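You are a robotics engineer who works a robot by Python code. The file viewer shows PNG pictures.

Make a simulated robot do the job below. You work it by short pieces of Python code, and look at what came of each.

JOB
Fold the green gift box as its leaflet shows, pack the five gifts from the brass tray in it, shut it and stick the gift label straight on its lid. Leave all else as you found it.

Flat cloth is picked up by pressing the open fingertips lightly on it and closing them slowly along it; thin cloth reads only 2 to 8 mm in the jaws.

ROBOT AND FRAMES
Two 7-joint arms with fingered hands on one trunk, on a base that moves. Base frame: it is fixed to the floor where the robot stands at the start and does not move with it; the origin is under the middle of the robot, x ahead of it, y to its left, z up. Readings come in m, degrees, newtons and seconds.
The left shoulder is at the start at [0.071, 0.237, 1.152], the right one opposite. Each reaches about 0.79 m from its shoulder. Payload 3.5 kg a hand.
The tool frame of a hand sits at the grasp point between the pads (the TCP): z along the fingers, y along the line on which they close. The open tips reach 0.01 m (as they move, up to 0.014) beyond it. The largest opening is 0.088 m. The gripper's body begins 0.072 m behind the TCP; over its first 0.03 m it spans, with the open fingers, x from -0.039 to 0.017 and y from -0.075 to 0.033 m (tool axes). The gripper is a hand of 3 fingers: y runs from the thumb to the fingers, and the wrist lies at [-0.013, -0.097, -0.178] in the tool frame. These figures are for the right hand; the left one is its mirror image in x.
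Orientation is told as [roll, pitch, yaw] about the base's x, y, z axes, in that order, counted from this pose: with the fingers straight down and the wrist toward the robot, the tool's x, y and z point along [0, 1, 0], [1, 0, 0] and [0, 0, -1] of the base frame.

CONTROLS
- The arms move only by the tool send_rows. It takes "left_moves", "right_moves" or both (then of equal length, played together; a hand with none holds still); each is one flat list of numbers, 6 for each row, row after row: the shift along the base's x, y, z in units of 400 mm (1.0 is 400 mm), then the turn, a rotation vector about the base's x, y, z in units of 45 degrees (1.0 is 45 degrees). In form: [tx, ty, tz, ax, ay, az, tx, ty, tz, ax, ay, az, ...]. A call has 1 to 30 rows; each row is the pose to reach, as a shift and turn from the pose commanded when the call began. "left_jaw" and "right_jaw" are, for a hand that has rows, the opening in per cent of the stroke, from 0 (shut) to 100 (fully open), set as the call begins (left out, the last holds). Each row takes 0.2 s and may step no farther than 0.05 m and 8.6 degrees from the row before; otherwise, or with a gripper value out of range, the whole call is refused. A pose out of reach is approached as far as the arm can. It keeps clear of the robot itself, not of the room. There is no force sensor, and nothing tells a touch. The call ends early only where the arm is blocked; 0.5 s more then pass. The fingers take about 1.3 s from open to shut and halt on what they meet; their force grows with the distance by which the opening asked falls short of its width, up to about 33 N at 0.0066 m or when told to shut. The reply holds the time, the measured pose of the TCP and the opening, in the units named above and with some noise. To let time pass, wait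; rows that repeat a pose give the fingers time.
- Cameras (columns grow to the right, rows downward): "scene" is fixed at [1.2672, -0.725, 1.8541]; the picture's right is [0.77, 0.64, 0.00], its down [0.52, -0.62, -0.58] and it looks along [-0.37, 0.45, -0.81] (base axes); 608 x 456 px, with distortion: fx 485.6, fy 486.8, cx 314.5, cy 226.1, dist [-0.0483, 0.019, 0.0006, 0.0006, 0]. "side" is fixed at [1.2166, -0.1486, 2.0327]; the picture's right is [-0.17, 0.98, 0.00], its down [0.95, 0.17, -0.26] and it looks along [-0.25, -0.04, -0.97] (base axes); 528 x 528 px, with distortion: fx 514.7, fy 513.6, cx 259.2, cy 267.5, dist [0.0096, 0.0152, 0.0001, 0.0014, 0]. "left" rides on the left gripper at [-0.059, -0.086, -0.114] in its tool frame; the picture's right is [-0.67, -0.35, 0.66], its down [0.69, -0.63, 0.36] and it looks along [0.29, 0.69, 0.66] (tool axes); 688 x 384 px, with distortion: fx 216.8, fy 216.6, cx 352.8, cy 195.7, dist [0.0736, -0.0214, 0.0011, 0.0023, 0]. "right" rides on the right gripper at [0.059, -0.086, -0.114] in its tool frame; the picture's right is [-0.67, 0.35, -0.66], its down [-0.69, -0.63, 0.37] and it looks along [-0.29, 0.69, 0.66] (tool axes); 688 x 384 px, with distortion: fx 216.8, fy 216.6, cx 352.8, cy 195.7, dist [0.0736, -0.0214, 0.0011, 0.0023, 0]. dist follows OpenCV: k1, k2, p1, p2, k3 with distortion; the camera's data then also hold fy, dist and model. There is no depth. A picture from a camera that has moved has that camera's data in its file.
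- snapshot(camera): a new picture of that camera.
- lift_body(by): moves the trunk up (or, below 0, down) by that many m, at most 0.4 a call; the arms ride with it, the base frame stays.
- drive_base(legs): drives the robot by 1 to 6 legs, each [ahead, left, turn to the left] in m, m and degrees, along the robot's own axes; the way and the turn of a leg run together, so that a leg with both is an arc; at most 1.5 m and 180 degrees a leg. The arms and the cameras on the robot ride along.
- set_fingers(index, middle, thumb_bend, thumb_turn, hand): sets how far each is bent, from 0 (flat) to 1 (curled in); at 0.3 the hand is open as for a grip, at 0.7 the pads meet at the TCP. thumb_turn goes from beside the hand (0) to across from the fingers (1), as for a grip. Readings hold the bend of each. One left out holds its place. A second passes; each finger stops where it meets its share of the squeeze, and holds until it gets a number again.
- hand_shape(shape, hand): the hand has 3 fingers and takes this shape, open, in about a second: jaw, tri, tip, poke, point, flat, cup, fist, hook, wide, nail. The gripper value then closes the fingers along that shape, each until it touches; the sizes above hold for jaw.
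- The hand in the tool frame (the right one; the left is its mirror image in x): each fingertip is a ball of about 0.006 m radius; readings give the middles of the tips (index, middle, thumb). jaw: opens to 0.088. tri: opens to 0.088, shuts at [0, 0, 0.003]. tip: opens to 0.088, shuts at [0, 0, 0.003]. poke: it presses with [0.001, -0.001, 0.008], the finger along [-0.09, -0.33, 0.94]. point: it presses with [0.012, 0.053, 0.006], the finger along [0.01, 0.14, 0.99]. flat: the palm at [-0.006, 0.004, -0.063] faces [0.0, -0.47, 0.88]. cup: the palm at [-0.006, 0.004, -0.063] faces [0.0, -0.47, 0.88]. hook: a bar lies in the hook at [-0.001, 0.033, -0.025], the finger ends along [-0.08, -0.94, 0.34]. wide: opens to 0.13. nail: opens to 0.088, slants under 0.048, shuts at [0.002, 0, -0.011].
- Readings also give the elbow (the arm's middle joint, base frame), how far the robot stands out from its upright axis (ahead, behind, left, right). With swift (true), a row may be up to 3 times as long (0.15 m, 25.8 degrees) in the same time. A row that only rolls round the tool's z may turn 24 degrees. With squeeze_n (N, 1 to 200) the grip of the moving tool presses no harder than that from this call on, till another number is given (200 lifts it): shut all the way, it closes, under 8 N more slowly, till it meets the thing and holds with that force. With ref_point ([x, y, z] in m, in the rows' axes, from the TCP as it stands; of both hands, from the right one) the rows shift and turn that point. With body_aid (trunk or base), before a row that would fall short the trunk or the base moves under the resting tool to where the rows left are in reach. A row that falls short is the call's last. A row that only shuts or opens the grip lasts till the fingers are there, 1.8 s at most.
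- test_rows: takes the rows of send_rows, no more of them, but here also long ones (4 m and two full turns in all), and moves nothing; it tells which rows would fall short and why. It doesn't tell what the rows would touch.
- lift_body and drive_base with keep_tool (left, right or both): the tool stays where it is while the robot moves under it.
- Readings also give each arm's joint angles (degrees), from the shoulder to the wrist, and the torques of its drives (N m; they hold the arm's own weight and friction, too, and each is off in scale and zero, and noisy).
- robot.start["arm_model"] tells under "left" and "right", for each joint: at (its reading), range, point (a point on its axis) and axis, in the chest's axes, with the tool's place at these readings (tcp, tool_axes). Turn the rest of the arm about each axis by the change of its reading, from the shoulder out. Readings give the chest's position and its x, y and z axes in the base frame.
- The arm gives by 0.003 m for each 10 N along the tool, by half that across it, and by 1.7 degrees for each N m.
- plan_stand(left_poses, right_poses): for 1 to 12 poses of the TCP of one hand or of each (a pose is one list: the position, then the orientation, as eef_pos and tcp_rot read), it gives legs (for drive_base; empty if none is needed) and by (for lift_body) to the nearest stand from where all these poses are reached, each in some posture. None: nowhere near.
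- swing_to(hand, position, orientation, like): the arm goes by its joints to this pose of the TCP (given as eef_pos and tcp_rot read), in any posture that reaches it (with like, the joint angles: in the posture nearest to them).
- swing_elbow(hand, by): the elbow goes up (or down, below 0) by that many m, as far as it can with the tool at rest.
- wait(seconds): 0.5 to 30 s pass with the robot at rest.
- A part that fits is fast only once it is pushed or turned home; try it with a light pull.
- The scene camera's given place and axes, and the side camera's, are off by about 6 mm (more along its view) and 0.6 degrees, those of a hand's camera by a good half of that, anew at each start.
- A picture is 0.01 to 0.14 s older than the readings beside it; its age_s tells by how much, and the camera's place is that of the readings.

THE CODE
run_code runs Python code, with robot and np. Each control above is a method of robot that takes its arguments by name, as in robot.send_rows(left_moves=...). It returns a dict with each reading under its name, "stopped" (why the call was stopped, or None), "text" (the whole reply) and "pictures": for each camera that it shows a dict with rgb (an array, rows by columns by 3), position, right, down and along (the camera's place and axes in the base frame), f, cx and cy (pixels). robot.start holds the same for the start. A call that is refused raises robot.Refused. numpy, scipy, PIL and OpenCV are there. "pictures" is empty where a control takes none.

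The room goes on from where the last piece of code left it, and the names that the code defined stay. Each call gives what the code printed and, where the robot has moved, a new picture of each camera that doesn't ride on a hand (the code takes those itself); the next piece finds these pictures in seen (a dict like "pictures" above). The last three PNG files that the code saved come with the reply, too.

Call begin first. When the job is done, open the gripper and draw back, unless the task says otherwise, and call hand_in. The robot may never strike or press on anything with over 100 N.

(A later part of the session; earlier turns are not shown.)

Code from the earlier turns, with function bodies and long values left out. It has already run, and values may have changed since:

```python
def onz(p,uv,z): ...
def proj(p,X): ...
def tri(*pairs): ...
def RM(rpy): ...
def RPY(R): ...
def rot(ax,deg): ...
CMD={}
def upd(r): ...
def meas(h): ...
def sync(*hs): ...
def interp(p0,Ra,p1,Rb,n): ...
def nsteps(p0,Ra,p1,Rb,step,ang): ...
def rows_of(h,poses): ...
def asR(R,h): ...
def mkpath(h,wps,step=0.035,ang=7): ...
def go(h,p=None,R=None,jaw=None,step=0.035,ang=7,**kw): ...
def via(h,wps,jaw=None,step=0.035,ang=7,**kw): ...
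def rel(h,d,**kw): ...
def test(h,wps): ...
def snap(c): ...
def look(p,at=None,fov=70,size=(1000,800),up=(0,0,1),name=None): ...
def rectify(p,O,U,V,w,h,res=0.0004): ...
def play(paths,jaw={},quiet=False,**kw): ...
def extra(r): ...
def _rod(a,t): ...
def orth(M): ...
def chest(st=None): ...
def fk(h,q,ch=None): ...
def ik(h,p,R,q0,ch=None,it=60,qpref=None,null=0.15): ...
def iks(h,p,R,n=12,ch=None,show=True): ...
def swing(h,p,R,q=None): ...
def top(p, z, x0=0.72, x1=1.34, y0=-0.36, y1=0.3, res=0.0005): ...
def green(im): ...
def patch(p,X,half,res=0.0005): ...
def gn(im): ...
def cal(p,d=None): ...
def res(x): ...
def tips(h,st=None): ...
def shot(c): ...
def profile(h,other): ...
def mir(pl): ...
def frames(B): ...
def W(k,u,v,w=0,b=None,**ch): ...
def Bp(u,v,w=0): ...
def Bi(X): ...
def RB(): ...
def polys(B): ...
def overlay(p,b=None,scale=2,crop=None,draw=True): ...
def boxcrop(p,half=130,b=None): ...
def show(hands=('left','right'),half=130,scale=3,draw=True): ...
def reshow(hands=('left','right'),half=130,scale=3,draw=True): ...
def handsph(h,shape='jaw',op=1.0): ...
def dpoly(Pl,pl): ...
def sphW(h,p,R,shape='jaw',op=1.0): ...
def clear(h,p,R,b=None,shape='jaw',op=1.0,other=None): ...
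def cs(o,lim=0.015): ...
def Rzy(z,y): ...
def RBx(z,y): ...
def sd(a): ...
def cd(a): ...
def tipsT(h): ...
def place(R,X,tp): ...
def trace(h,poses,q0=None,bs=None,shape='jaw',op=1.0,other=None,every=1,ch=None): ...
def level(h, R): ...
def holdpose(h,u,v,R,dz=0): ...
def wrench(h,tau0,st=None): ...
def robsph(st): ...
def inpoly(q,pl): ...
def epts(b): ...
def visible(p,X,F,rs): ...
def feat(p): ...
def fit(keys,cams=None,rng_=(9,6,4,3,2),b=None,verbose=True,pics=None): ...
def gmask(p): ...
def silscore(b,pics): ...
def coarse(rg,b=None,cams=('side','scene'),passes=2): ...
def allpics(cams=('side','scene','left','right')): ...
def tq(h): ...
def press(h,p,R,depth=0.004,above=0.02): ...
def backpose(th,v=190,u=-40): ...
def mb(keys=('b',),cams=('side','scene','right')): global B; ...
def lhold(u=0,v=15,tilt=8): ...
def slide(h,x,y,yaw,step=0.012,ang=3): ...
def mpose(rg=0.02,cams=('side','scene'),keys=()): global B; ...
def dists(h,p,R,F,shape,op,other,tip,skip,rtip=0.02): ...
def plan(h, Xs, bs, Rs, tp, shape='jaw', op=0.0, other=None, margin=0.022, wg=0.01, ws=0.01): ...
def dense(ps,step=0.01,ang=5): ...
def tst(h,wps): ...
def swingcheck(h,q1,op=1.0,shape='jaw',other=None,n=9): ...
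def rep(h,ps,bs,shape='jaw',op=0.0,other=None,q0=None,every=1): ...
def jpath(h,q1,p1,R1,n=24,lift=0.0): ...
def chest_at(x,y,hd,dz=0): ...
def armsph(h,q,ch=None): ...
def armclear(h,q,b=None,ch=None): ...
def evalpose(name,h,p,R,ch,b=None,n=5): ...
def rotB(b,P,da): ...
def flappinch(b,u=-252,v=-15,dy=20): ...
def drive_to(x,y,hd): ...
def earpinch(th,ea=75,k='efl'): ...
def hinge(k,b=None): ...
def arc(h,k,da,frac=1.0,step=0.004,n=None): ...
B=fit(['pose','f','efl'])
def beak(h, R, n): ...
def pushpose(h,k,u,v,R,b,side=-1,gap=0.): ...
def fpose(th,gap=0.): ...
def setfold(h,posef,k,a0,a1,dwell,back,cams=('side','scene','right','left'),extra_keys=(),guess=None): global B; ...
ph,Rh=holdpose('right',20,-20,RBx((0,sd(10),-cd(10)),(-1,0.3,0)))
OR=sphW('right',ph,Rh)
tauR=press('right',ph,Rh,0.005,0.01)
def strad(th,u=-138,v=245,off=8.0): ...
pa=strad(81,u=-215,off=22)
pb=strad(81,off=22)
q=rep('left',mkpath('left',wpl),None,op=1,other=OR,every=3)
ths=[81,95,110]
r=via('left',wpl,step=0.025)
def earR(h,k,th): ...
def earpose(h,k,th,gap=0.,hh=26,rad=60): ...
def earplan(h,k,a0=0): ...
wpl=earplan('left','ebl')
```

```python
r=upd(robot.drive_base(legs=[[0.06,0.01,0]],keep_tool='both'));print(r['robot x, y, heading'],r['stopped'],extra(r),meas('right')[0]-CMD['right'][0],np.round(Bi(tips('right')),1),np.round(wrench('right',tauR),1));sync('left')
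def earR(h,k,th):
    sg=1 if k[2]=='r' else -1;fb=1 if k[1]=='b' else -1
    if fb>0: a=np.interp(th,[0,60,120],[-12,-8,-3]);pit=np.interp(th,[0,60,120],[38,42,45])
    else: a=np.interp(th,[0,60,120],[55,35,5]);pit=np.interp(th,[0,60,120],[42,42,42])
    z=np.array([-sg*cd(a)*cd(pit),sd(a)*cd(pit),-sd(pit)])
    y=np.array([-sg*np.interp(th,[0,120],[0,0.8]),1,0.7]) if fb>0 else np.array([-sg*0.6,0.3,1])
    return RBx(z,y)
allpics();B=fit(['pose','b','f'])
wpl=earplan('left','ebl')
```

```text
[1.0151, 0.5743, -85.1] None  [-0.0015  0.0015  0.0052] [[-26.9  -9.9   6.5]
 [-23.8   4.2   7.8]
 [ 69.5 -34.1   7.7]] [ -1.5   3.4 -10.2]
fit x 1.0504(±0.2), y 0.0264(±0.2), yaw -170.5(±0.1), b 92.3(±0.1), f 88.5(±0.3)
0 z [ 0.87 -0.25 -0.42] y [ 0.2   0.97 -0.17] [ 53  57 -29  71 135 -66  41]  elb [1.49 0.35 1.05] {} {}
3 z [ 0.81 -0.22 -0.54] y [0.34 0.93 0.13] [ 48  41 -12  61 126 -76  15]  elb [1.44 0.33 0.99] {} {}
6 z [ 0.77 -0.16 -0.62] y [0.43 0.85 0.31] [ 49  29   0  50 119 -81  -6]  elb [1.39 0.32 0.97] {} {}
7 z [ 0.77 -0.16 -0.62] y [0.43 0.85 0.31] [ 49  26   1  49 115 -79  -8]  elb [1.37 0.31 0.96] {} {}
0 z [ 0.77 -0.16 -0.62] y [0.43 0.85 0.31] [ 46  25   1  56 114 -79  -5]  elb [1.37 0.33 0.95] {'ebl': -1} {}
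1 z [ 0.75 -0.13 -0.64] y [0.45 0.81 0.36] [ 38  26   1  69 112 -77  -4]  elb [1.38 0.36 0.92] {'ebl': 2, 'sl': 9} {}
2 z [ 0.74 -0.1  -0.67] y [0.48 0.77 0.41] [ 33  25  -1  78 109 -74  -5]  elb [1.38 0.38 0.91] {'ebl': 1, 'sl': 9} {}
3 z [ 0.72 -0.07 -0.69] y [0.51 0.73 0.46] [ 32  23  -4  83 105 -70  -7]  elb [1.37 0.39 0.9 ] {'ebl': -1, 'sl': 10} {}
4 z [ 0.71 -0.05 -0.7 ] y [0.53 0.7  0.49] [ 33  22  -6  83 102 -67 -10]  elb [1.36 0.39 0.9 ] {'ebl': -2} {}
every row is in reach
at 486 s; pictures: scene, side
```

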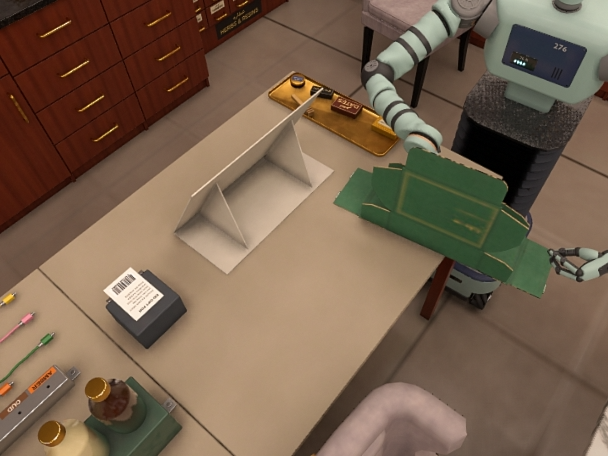

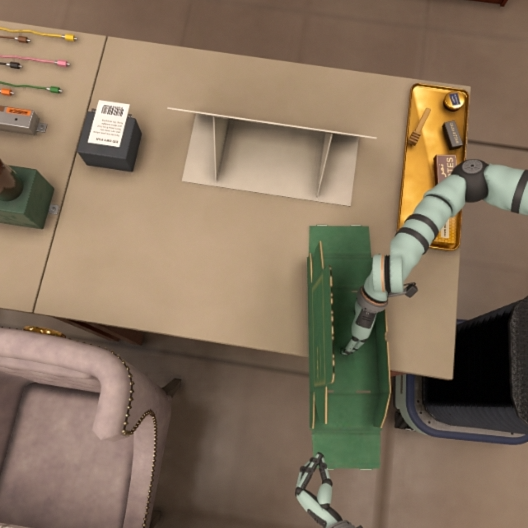

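```python
r=via('left',wpl,step=0.02)
if r['ok']:
    play({'left':dense([CMD['left']]+[earpose('left','ebl',t) for t in np.arange(0,71,5)],0.005)[1:]})
    B['ebl']=65;allpics();B=coarse({'b':15,'ebl':25},cams=('side','scene','right','left'));B=fit(['pose','b','ebl','sl']);reshow(half=160)
```

```text
left [ 1.2481 -0.0448  0.8779] [-49.4, -18.3, -107.5] w 0.0 err [ 0.6 -0.1  0.8] 0.2 q [ 51  36 -23  51 135 -66 -15]
left [1.2047 0.0235 0.8761] [-41.4, -25.2, -113.1] w 0.0 err [ 0.2 -1.4  1.3] 0.4 q [ 36  42 -25  82 124 -50 -15]
coarse {'b': 96.758, 'ebl': 57.5}
fit x 1.0505(±0.2), y 0.0316(±0.1), yaw -167.3(±0.0), b 92.6(±0.1), ebl 61.8(±0.7), sl -3.0(±0.3)
at 499 s; pictures: scene, side, fix.png, left.png, right.png
```

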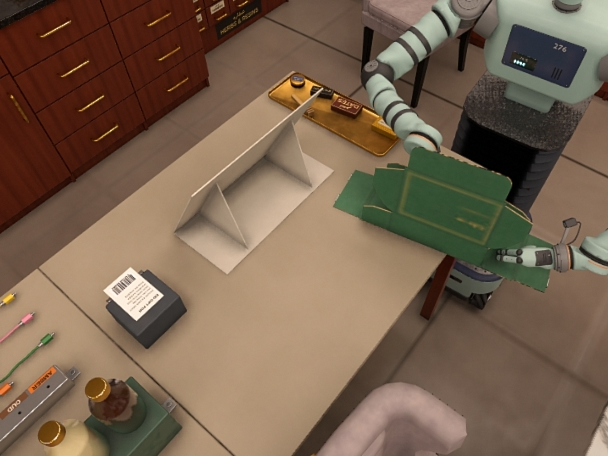

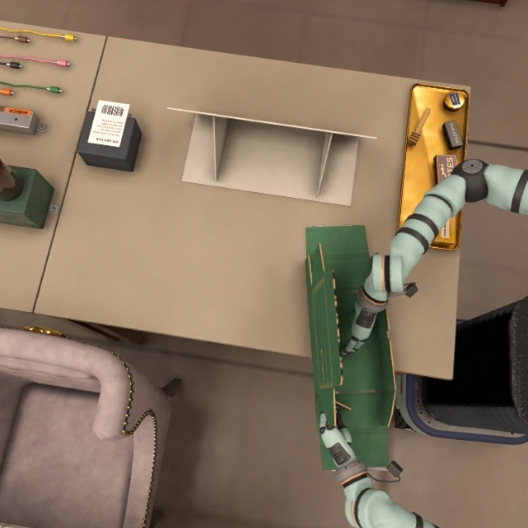

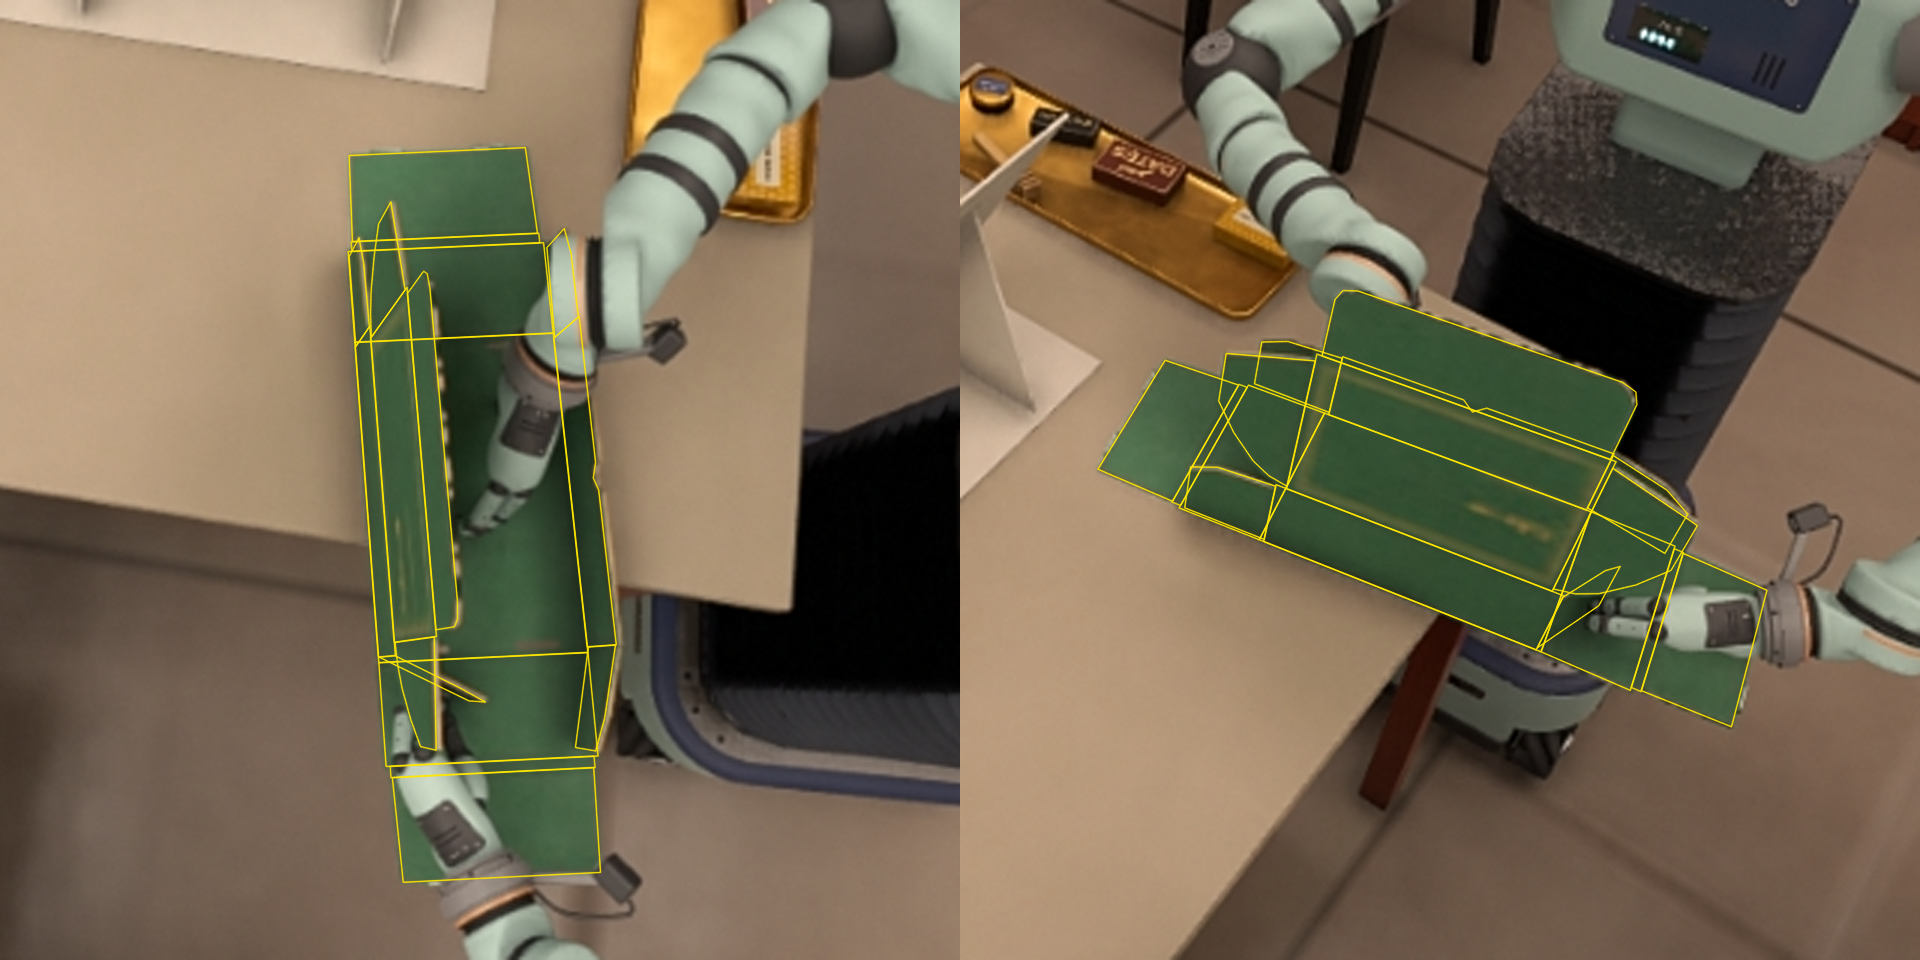

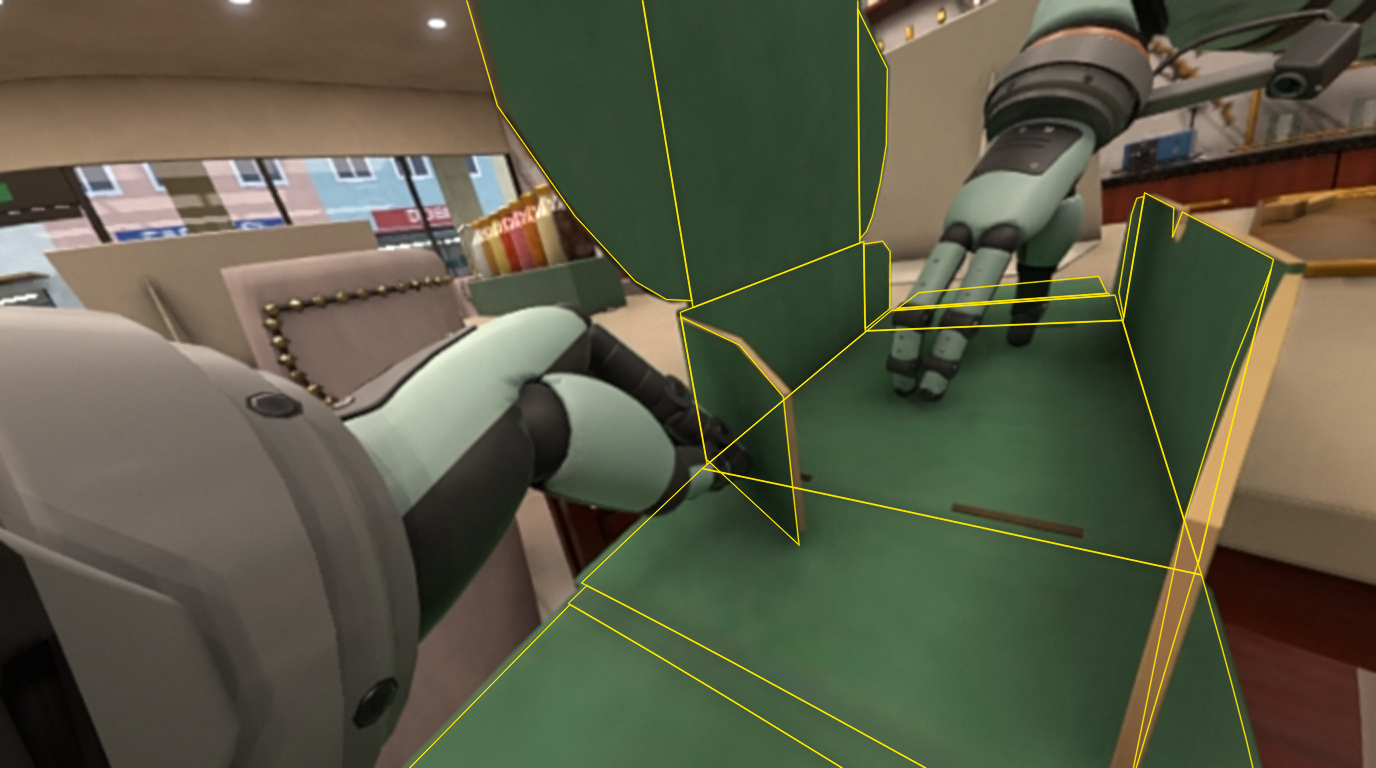

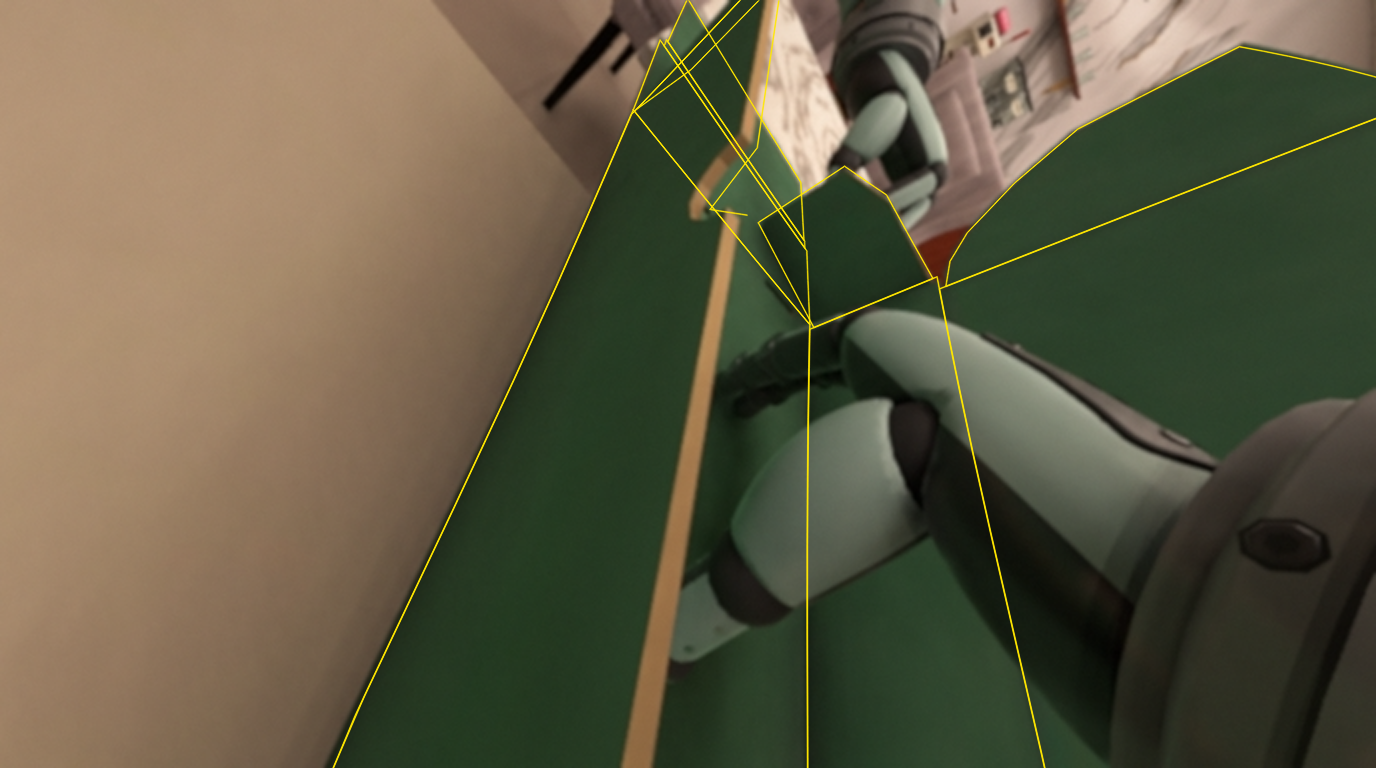

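```python
setfold('left',lambda t:earpose('left','ebl',t),'ebl',68,109,12,60,extra_keys=['b','sl']);reshow(half=160,hands=('left',))
```

```text
fit x 1.0504(±0.2), y 0.0316(±0.1), yaw -167.4(±0.1), ebl 113.2(±0.7)
coarse {'ebl': 94.0}
fit x 1.0505(±0.2), y 0.0313(±0.1), yaw -167.3(±0.0), ebl 89.0(±0.7), b 89.7(±0.1), sl -2.8(±0.3)
at 521 s; pictures: scene, side, fix.png, left.png
```

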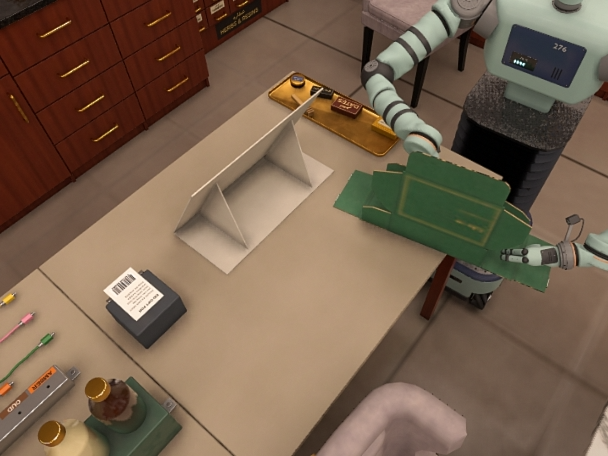

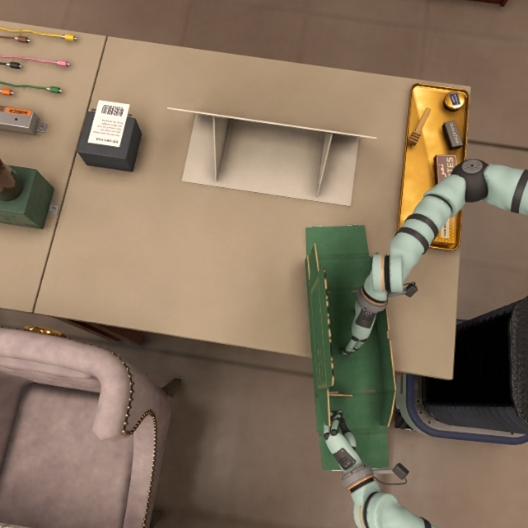

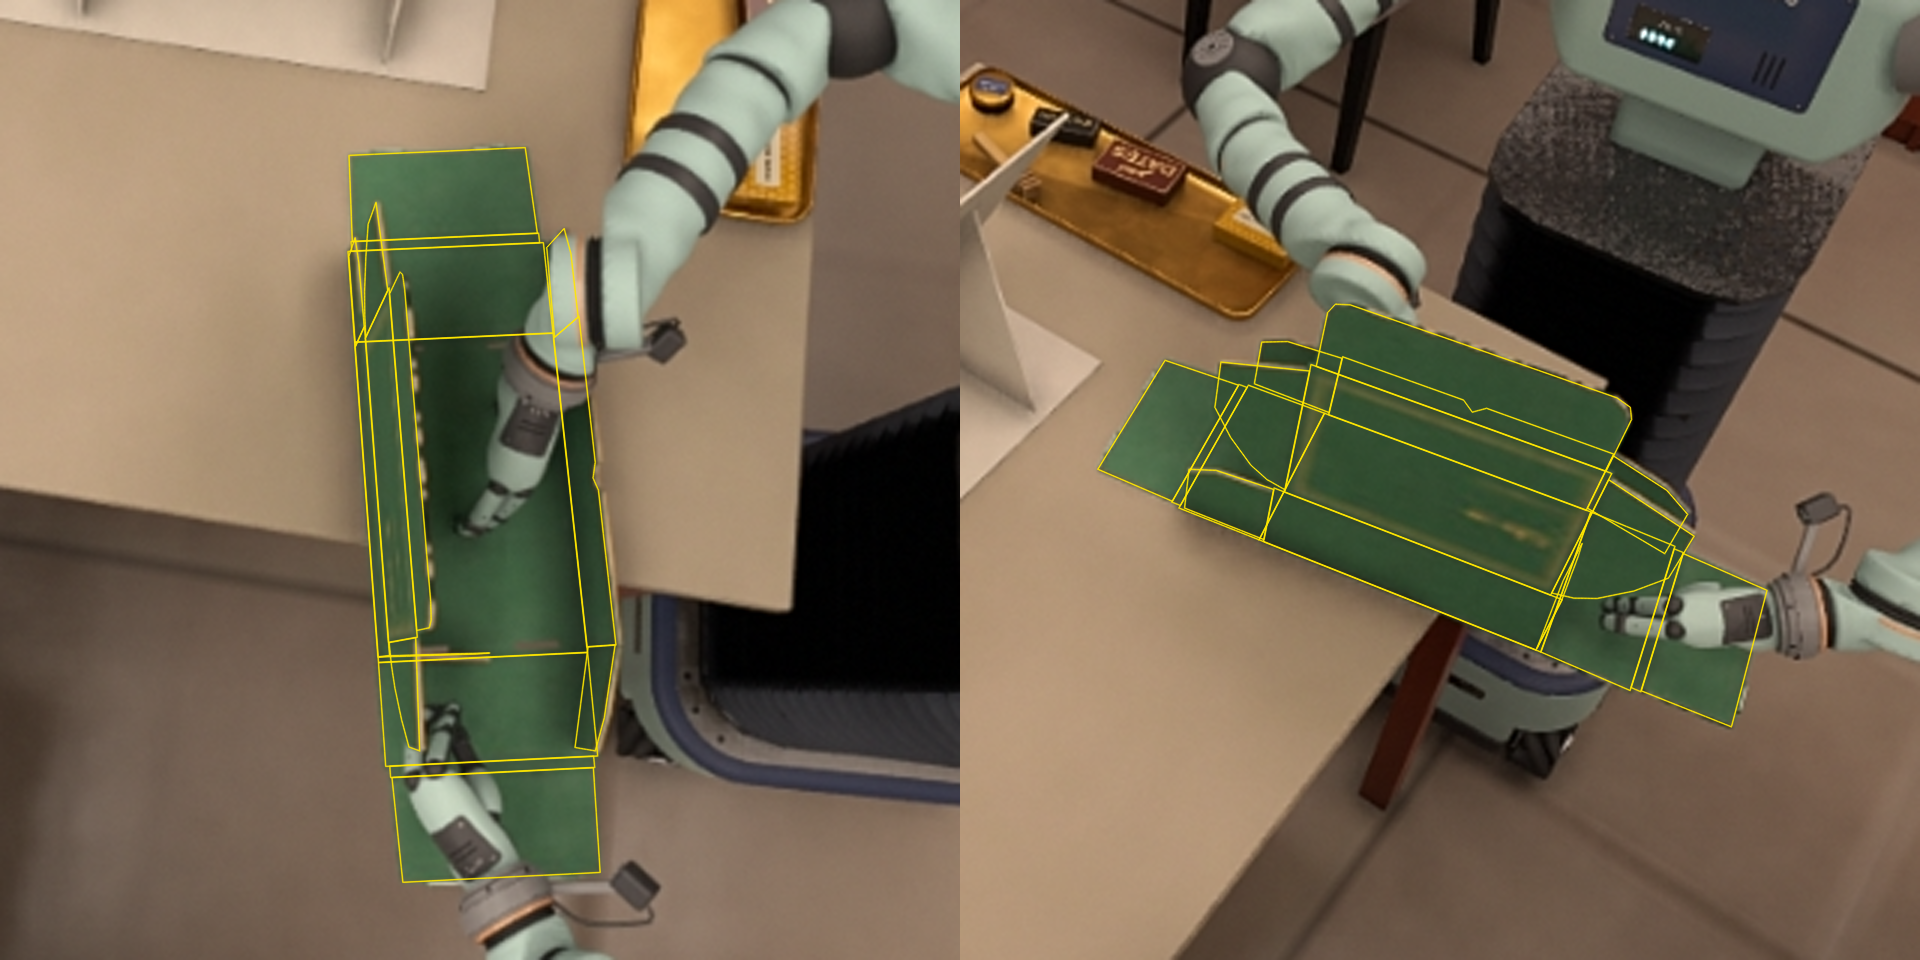

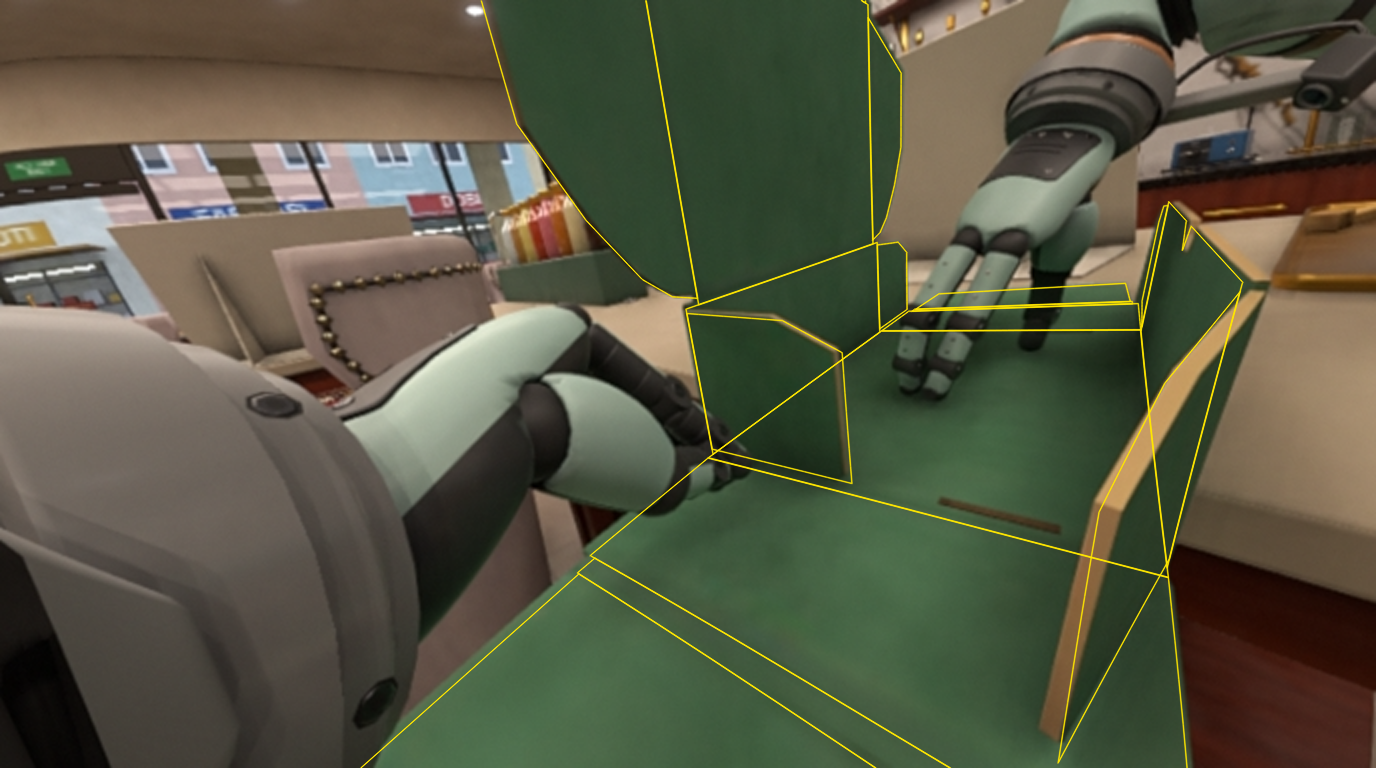

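```python
go('left',CMD['left'][0]-0.07*RB()[:,0]+[0,0,0.08])
B['efl']=14;B['sl']=-2.5
pb=earpose('left','efl',14,14);pa=(pb[0]-0.04*RB()[:,0]+[0,0,0.09],pb[1]);O=sphW('right',*meas('right'))
q=rep('left',mkpath('left',[pa,pb]),None,other=O,every=3)
ths=[14,30,60,90,112];P_=[earpose('left','efl',t) for t in ths];rep('left',P_,[dict(B,efl=t) for t in ths],other=O,q0=q);tst('left',[pa,pb]+P_)
```

```text
left [1.2812 0.0499 0.9565] [-42.8, -24.3, -109.2] w 0.0 err [0.2 1.3 1.5] 0.1 q [ 32  57 -18  92 132 -52  -6]
0 z [ 0.71 -0.02 -0.7 ] y [0.49 0.74 0.47] [ 28  57 -15  98 123 -48  -6]  elb [1.51 0.44 0.99] {} {}
3 z [ 0.62  0.24 -0.75] y [0.52 0.6  0.61] [ 14  58  -8 118 100 -35  -7]  elb [1.51 0.5  0.98] {} {}
6 z [ 0.51  0.49 -0.7 ] y [0.57 0.42 0.71] [  2  57  -6 133  69 -24  -4]  elb [1.51 0.55 0.98] {} {}
9 z [ 0.47  0.57 -0.67] y [0.59 0.36 0.72] [ -1  49 -16 131  50 -16  -8]  elb [1.48 0.57 0.94] {} {}
10 z [ 0.47  0.57 -0.67] y [0.59 0.36 0.72] [  0  46 -21 126  45 -13 -10]  elb [1.47 0.57 0.93] {} {}
0 z [ 0.47  0.57 -0.67] y [0.59 0.36 0.72] [  3  47 -22 124  44 -13  -8]  elb [1.47 0.55 0.93] {'efl': -2} {}
1 z [ 0.53  0.53 -0.67] y [0.59 0.34 0.73] [ 10  54 -29 120  47  -5  -6]  elb [1.5  0.52 0.95] {'efl': -2} {}
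2 z [ 0.61  0.43 -0.67] y [0.59 0.31 0.74] [ 29  63 -48 112  50   9  -2]  elb [1.52 0.45 1.01] {'efl': -1} {}
3 z [ 0.7   0.25 -0.67] y [0.61 0.29 0.74] [ 54  65 -75 100  38  26  18]  elb [1.5  0.37 1.06] {'efl': -3, 'ebl': 4} {}
4 z [ 0.73  0.12 -0.67] y [0.62 0.27 0.73] [ 63  61 -84  93  29  34  31]  elb [1.49 0.34 1.08] {'efl': -3, 'ebl': -1} {'Ail': 38}
every row is in reach
at 525 s; pictures: scene, side
```

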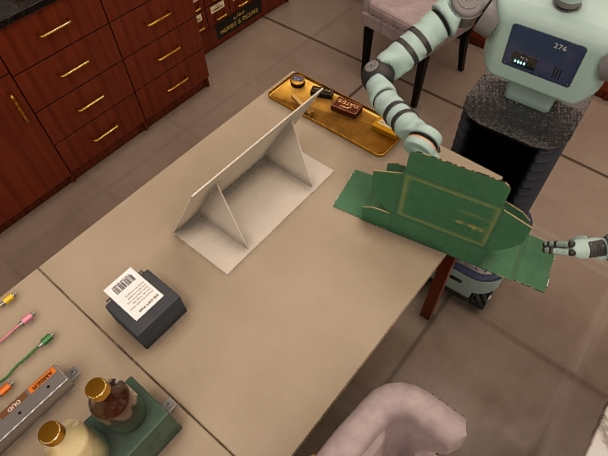

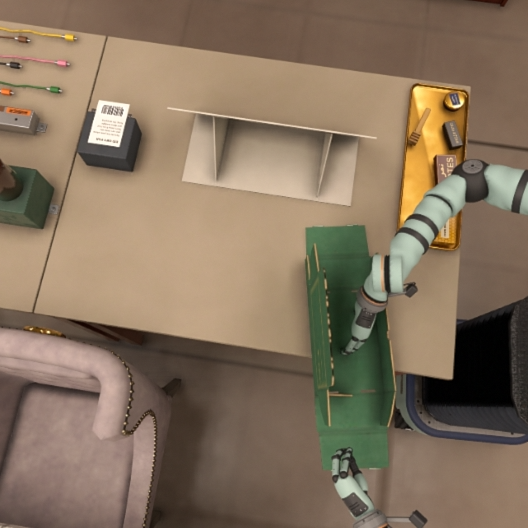

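```python
fe=lambda t,g=0:earpose('left','efl',t,g,rad=52)
pb=fe(14,14);pa=(pb[0]-0.04*RB()[:,0]+[0,0,0.09],pb[1])
r=via('left',[pa,pb],step=0.025)
if r['ok']:
    play({'left':dense([CMD['left']]+[fe(t) for t in np.arange(14,71,5)],0.005)[1:]})
    B['efl']=68;allpics();B=fit(['pose','f','efl'])
    setfold('left',fe,'efl',70,106,10,60,extra_keys=['f','b','ebl','sl']);reshow(half=160,hands=('left',))
```

```text
left [1.1969 0.1612 0.8789] [14.0, -46.4, -136.2] w 0.0 err [-0.5 -0.9  1.2] 0.2 q [ -1  43 -20 127  49 -16 -14]
left [1.1823 0.1034 0.8821] [2.5, -48.0, -139.7] w 0.0 err [-0.4  0.8  2. ] 0.5 q [ 36  66 -56 111  56  14  -5]
fit x 1.0501(±0.2), y 0.0299(±0.1), yaw -168.5(±0.1), f 87.6(±0.4), efl 69.8(±0.7)
fit x 1.0494(±0.2), y 0.0294(±0.1), yaw -168.8(±0.1), efl 105.1(±0.9)
coarse {'efl': 75.0}
fit x 1.0498(±0.2), y 0.0294(±0.2), yaw -168.9(±0.1), efl 77.1(±0.7), f 86.2(±0.4), b 90.0(±0.1), ebl 88.9(±0.7), sl -2.4(±0.3)
at 554 s; pictures: scene, side, fix.png, left.png
```

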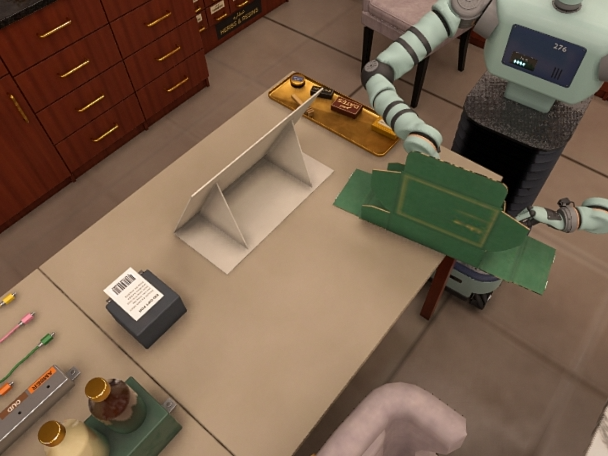

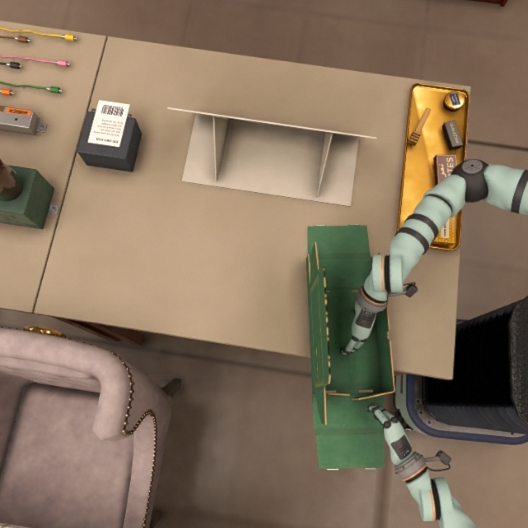

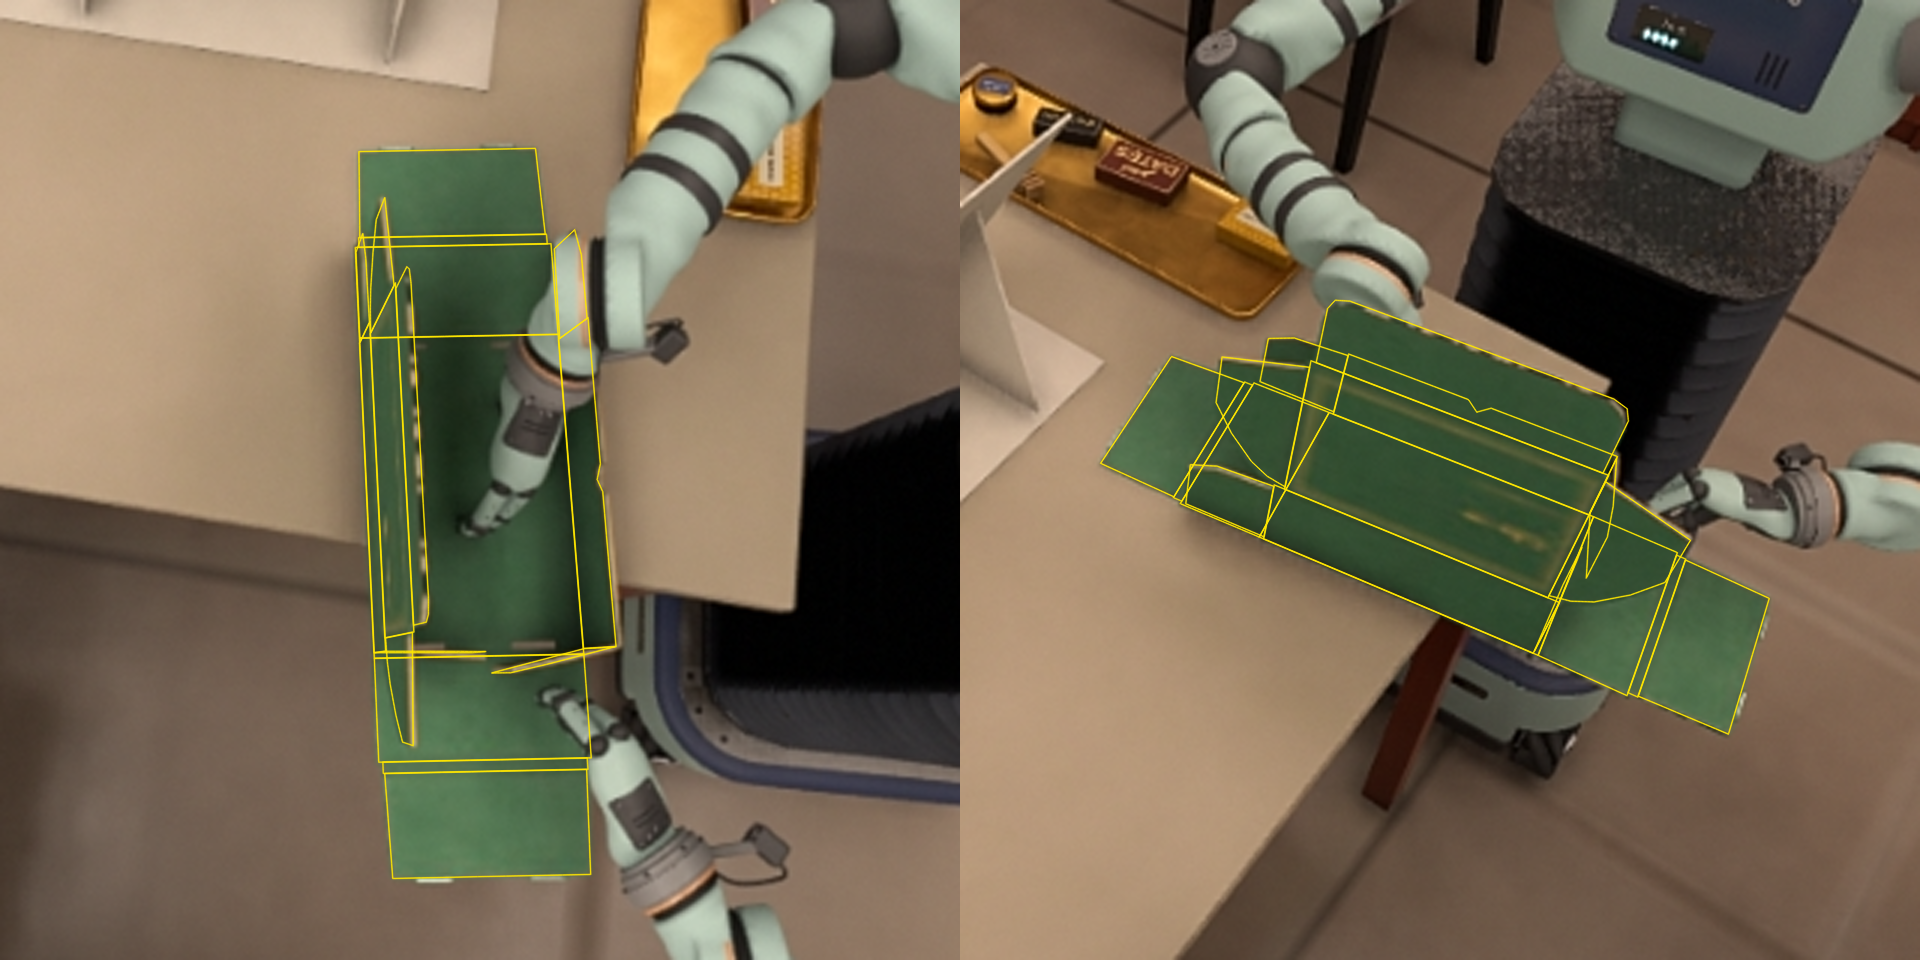

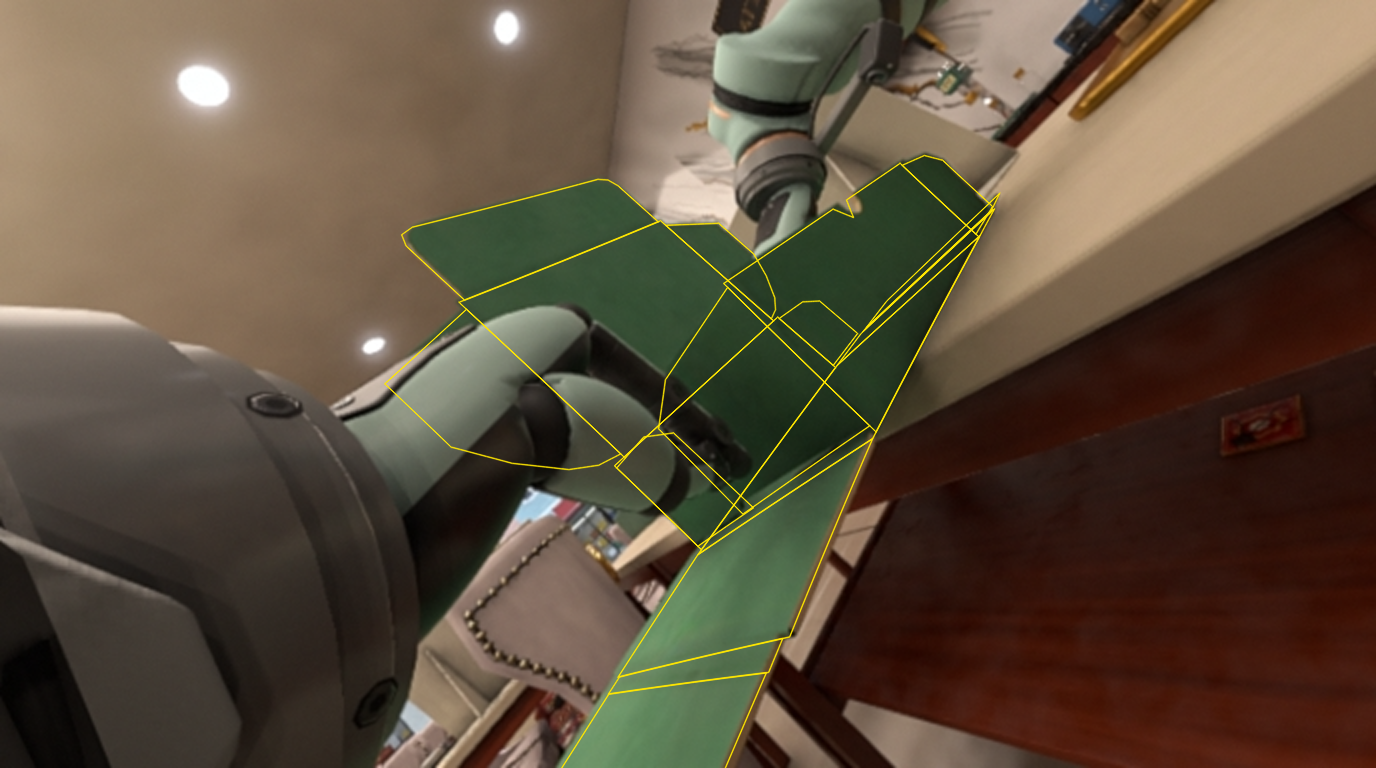

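```python
setfold('left',fe,'efl',62,116,14,60,extra_keys=['f','b','ebl'],guess=87)
via('left',[(CMD['left'][0]-0.03*RB()[:,0]+[0,0,0.03],None),(CMD['left'][0]-0.04*RB()[:,0]+[0,0,0.13],RBx((0.2,0.15,-0.95),(1,0.5,0)))])
go('left',jaw=100,quiet=True)
print([(v,round(float(Bi([1.098,Bp(0,v)[1],0.85])[0]))) for v in(-78,0,78)])
for u,v,t,yd,op in ((5,-15,8,0.3,1),(5,-10,8,0.45,1)):
    p_,R_=holdpose('left',u,v,RBx((0,sd(t),-cd(t)),(1,yd,0)));print(cs(clear('left',p_,R_),0.04),np.round(Bi(p_+tipsT('left')@R_.T)));rep('left',[(p_,R_)],None,op=1)
```

```text
fit x 1.0496(±0.2), y 0.0296(±0.1), yaw -168.8(±0.1), efl 112.9(±0.9)
coarse {'efl': 84.0}
fit x 1.0496(±0.2), y 0.0294(±0.2), yaw -168.9(±0.1), efl 85.6(±0.7), f 84.8(±0.4), b 90.1(±0.1), ebl 88.8(±0.7)
left [1.229  0.1127 1.0133] [3.0, -14.6, -143.2] w 0.0 err [0.7 1.  2. ] 0.3 q [ 139   75 -147  120   28   10   69]
[(-78, -62), (0, -48), (78, -33)]
{'base': 0, 'f': 23, 'table': 3} [[ 53.  -3.   6.]
 [ 51.  10.   8.]
 [-43. -27.   6.]]
0 z [-0.02  0.13 -0.99] y [0.96 0.28 0.02] [ 117   27 -132   89   44   -2   70]  elb [1.27 0.23 1.25] {'base': 0, 'table': 3} {}
{'base': 0, 'f': 25, 'table': 3} [[ 51.   8.   6.]
 [ 47.  21.   8.]
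 [-41. -28.   6.]]
0 z [-0.03  0.13 -0.99] y [0.91 0.4  0.02] [ 115   28 -128   90   54  -10   69]  elb [1.28 0.23 1.24] {'base': 0, 'table': 3} {}
at 588 s; pictures: scene, side
```

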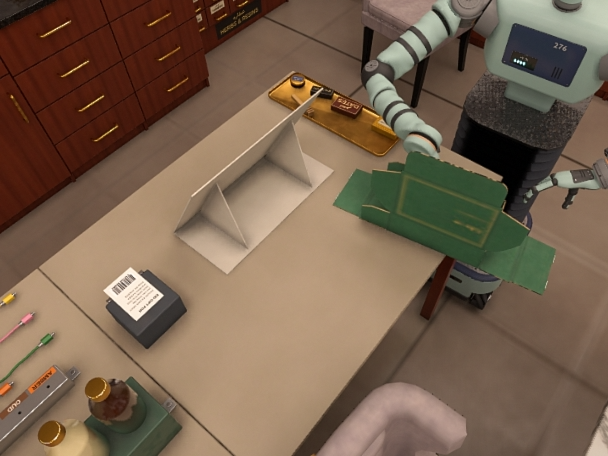

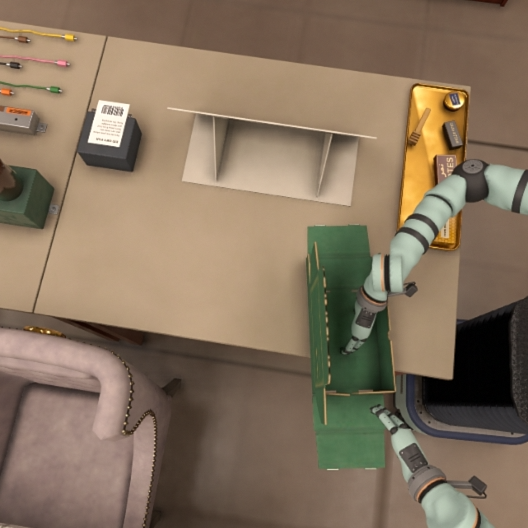

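```python
r=upd(robot.swing_elbow(hand='left',by=-0.2));print(extra(r),r['left_joint angles'],r['left_elbow']);sync('left')
uB=RB()[:,0];vB=RB()[:,1]
via('right',[(CMD['right'][0]+[0,0,0.11],None),(Bp(190,-90,130),RBx((-0.1,0.1,-1),(-0.75,0.66,0)))],step=0.025)
go('right',jaw=0,quiet=True,squeeze_n=20)
pl_,Rl=holdpose('left',15,-12,RBx((0,sd(8),-cd(8)),(1,0.35,0)))
wpl=[(pl_+[0,0,0.11],Rl)]
rep('left',mkpath('left',wpl+[(pl_,Rl)]),None,op=1,other=sphW('right',*meas('right'),op=0),every=2);tst('left',wpl+[(pl_,Rl)])
```

```text
left hand out of reach, approached as far as the arm can: row 1 [92.9, 88.0, -87.7, 121.8, -83.7, 27.8, 162.4] [1.5247, 0.4035, 1.2284]
right [0.8439 0.0812 0.986 ] [-0.7, -7.8, -29.8] w 0.0792 err [-1.9  0.2  3.5] 0.4 q [ 47  76 -30 117 109 -64   8]
0 z [ 0.17  0.15 -0.97] y [0.89 0.41 0.22] [ 92  81 -85 120 -94  31 169] e0.008 elb [1.51 0.37 1.22] {} {}
2 z [ 0.11  0.14 -0.98] y [0.91 0.38 0.15] [  72   62  -55  113 -118   59  169]  elb [1.48 0.32 1.13] {} {}
4 z [ 0.04  0.14 -0.99] y [0.93 0.35 0.09] [  72   46  -51  104 -131   73  164]  elb [1.42 0.27 1.09] {} {}
6 z [-0.02  0.13 -0.99] y [0.95 0.32 0.02] [  76   33  -52   92 -137   79  159]  elb [1.35 0.24 1.08] {} {}
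8 z [-0.02  0.13 -0.99] y [0.95 0.32 0.02] [  69   30  -52   91 -142   76  158]  elb [1.35 0.26 1.04] {} {}
10 z [-0.02  0.13 -0.99] y [0.95 0.32 0.02] [  63   27  -52   87 -145   71  156]  elb [1.34 0.27 1.01] {'base': 0, 'table': 3} {}
every row is in reach
at 601 s; pictures: scene, side
```

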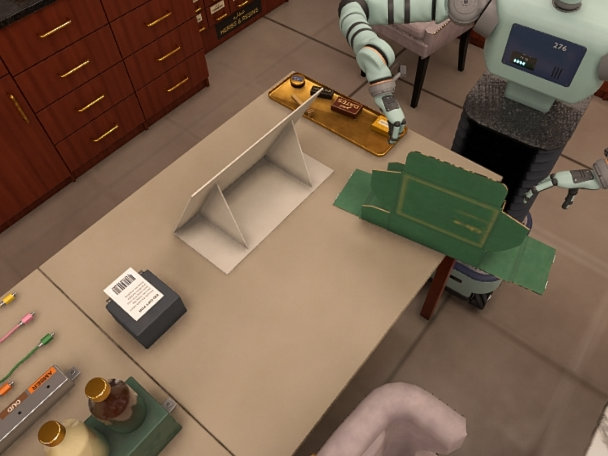

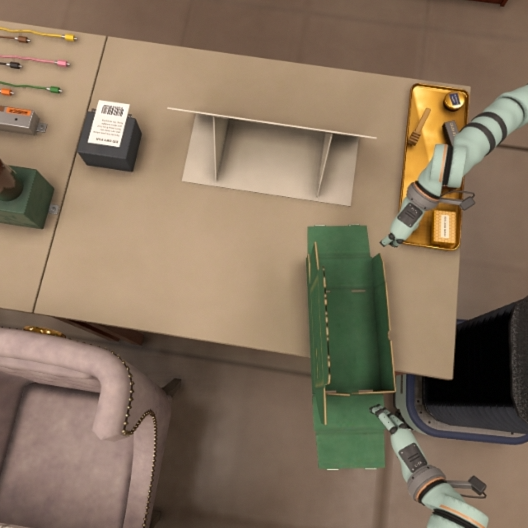

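```python
pS=np.array([1.26,0.16,1.05]);RS_=RM((0,-5,-125))
q1,e,_=ik('left',pS,RS_,[70,75,-55,115,95,-55,35]);print(q1,e);swingcheck('left',q1,other=sphW('right',*meas('right'),op=0))
swing('left',pS,RS_,q1)
wpl=[(pl_+[0.06,0.03,0.13],Rl),(pl_+[0,0,0.11],Rl)]
rep('left',mkpath('left',wpl+[(pl_,Rl)]),None,op=1,other=sphW('right',*meas('right'),op=0),every=2);tst('left',wpl+[(pl_,Rl)])
```

```text
[ 54.761   86.6014 -30.0656 130.1134 105.549  -69.6688  40.7699] 3.97655851787826e-16
0.0 [1.23 0.11 1.02] elb [1.52 0.41 1.23] wr [1.34 0.19 1.16] {}
0.12 [1.19 0.11 1.06] elb [1.53 0.41 1.22] wr [1.34 0.2  1.17] {}
0.25 [1.17 0.09 1.11] elb [1.53 0.41 1.21] wr [1.33 0.2  1.18] {}
0.38 [1.18 0.07 1.14] elb [1.53 0.41 1.21] wr [1.33 0.21 1.18] {}
0.5 [1.21 0.06 1.15] elb [1.53 0.41 1.2 ] wr [1.33 0.21 1.19] {}
0.62 [1.23 0.05 1.14] elb [1.54 0.42 1.19] wr [1.33 0.22 1.2 ] {}
0.75 [1.25 0.07 1.11] elb [1.54 0.42 1.18] wr [1.33 0.23 1.2 ] {}
0.88 [1.26 0.1  1.07] elb [1.54 0.43 1.18] wr [1.33 0.24 1.21] {}
1.0 [1.26 0.16 1.05] elb [1.54 0.43 1.17] wr [1.33 0.24 1.22] {}
swing left [1.2599, 0.1597, 1.0503] [-0.2, -5.3, -125.0] [ 54  87 -29 131 106 -69  41] None 
0 z [ 0.05  0.07 -1.  ] y [0.77 0.64 0.08] [ 59  79 -34 128 103 -74  42]  elb [1.53 0.4  1.15] {} {}
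2 z [ 0.02  0.09 -1.  ] y [0.85 0.52 0.06] [ 67  64 -42 121  98 -78  38]  elb [1.49 0.33 1.12] {} {}
4 z [-0.01  0.12 -0.99] y [0.92 0.39 0.04] [ 72  52 -48 111  95 -79  31]  elb [1.44 0.29 1.1 ] {} {}
6 z [-0.02  0.13 -0.99] y [0.95 0.32 0.02] [ 76  40 -53  99  91 -79  26]  elb [1.39 0.25 1.09] {} {}
8 z [-0.02  0.13 -0.99] y [0.95 0.32 0.02] [ 75  33 -55  92  85 -75  23]  elb [1.35 0.25 1.07] {} {}
10 z [-0.02  0.13 -0.99] y [0.95 0.32 0.02] [ 69  30 -56  90  78 -70  19]  elb [1.35 0.26 1.04] {} {}
11 z [-0.02  0.13 -0.99] y [0.95 0.32 0.02] [ 66  29 -56  88  75 -67  17]  elb [1.35 0.26 1.02] {'base': 0, 'table': 3} {}
every row is in reach
at 607 s; pictures: scene, side
```

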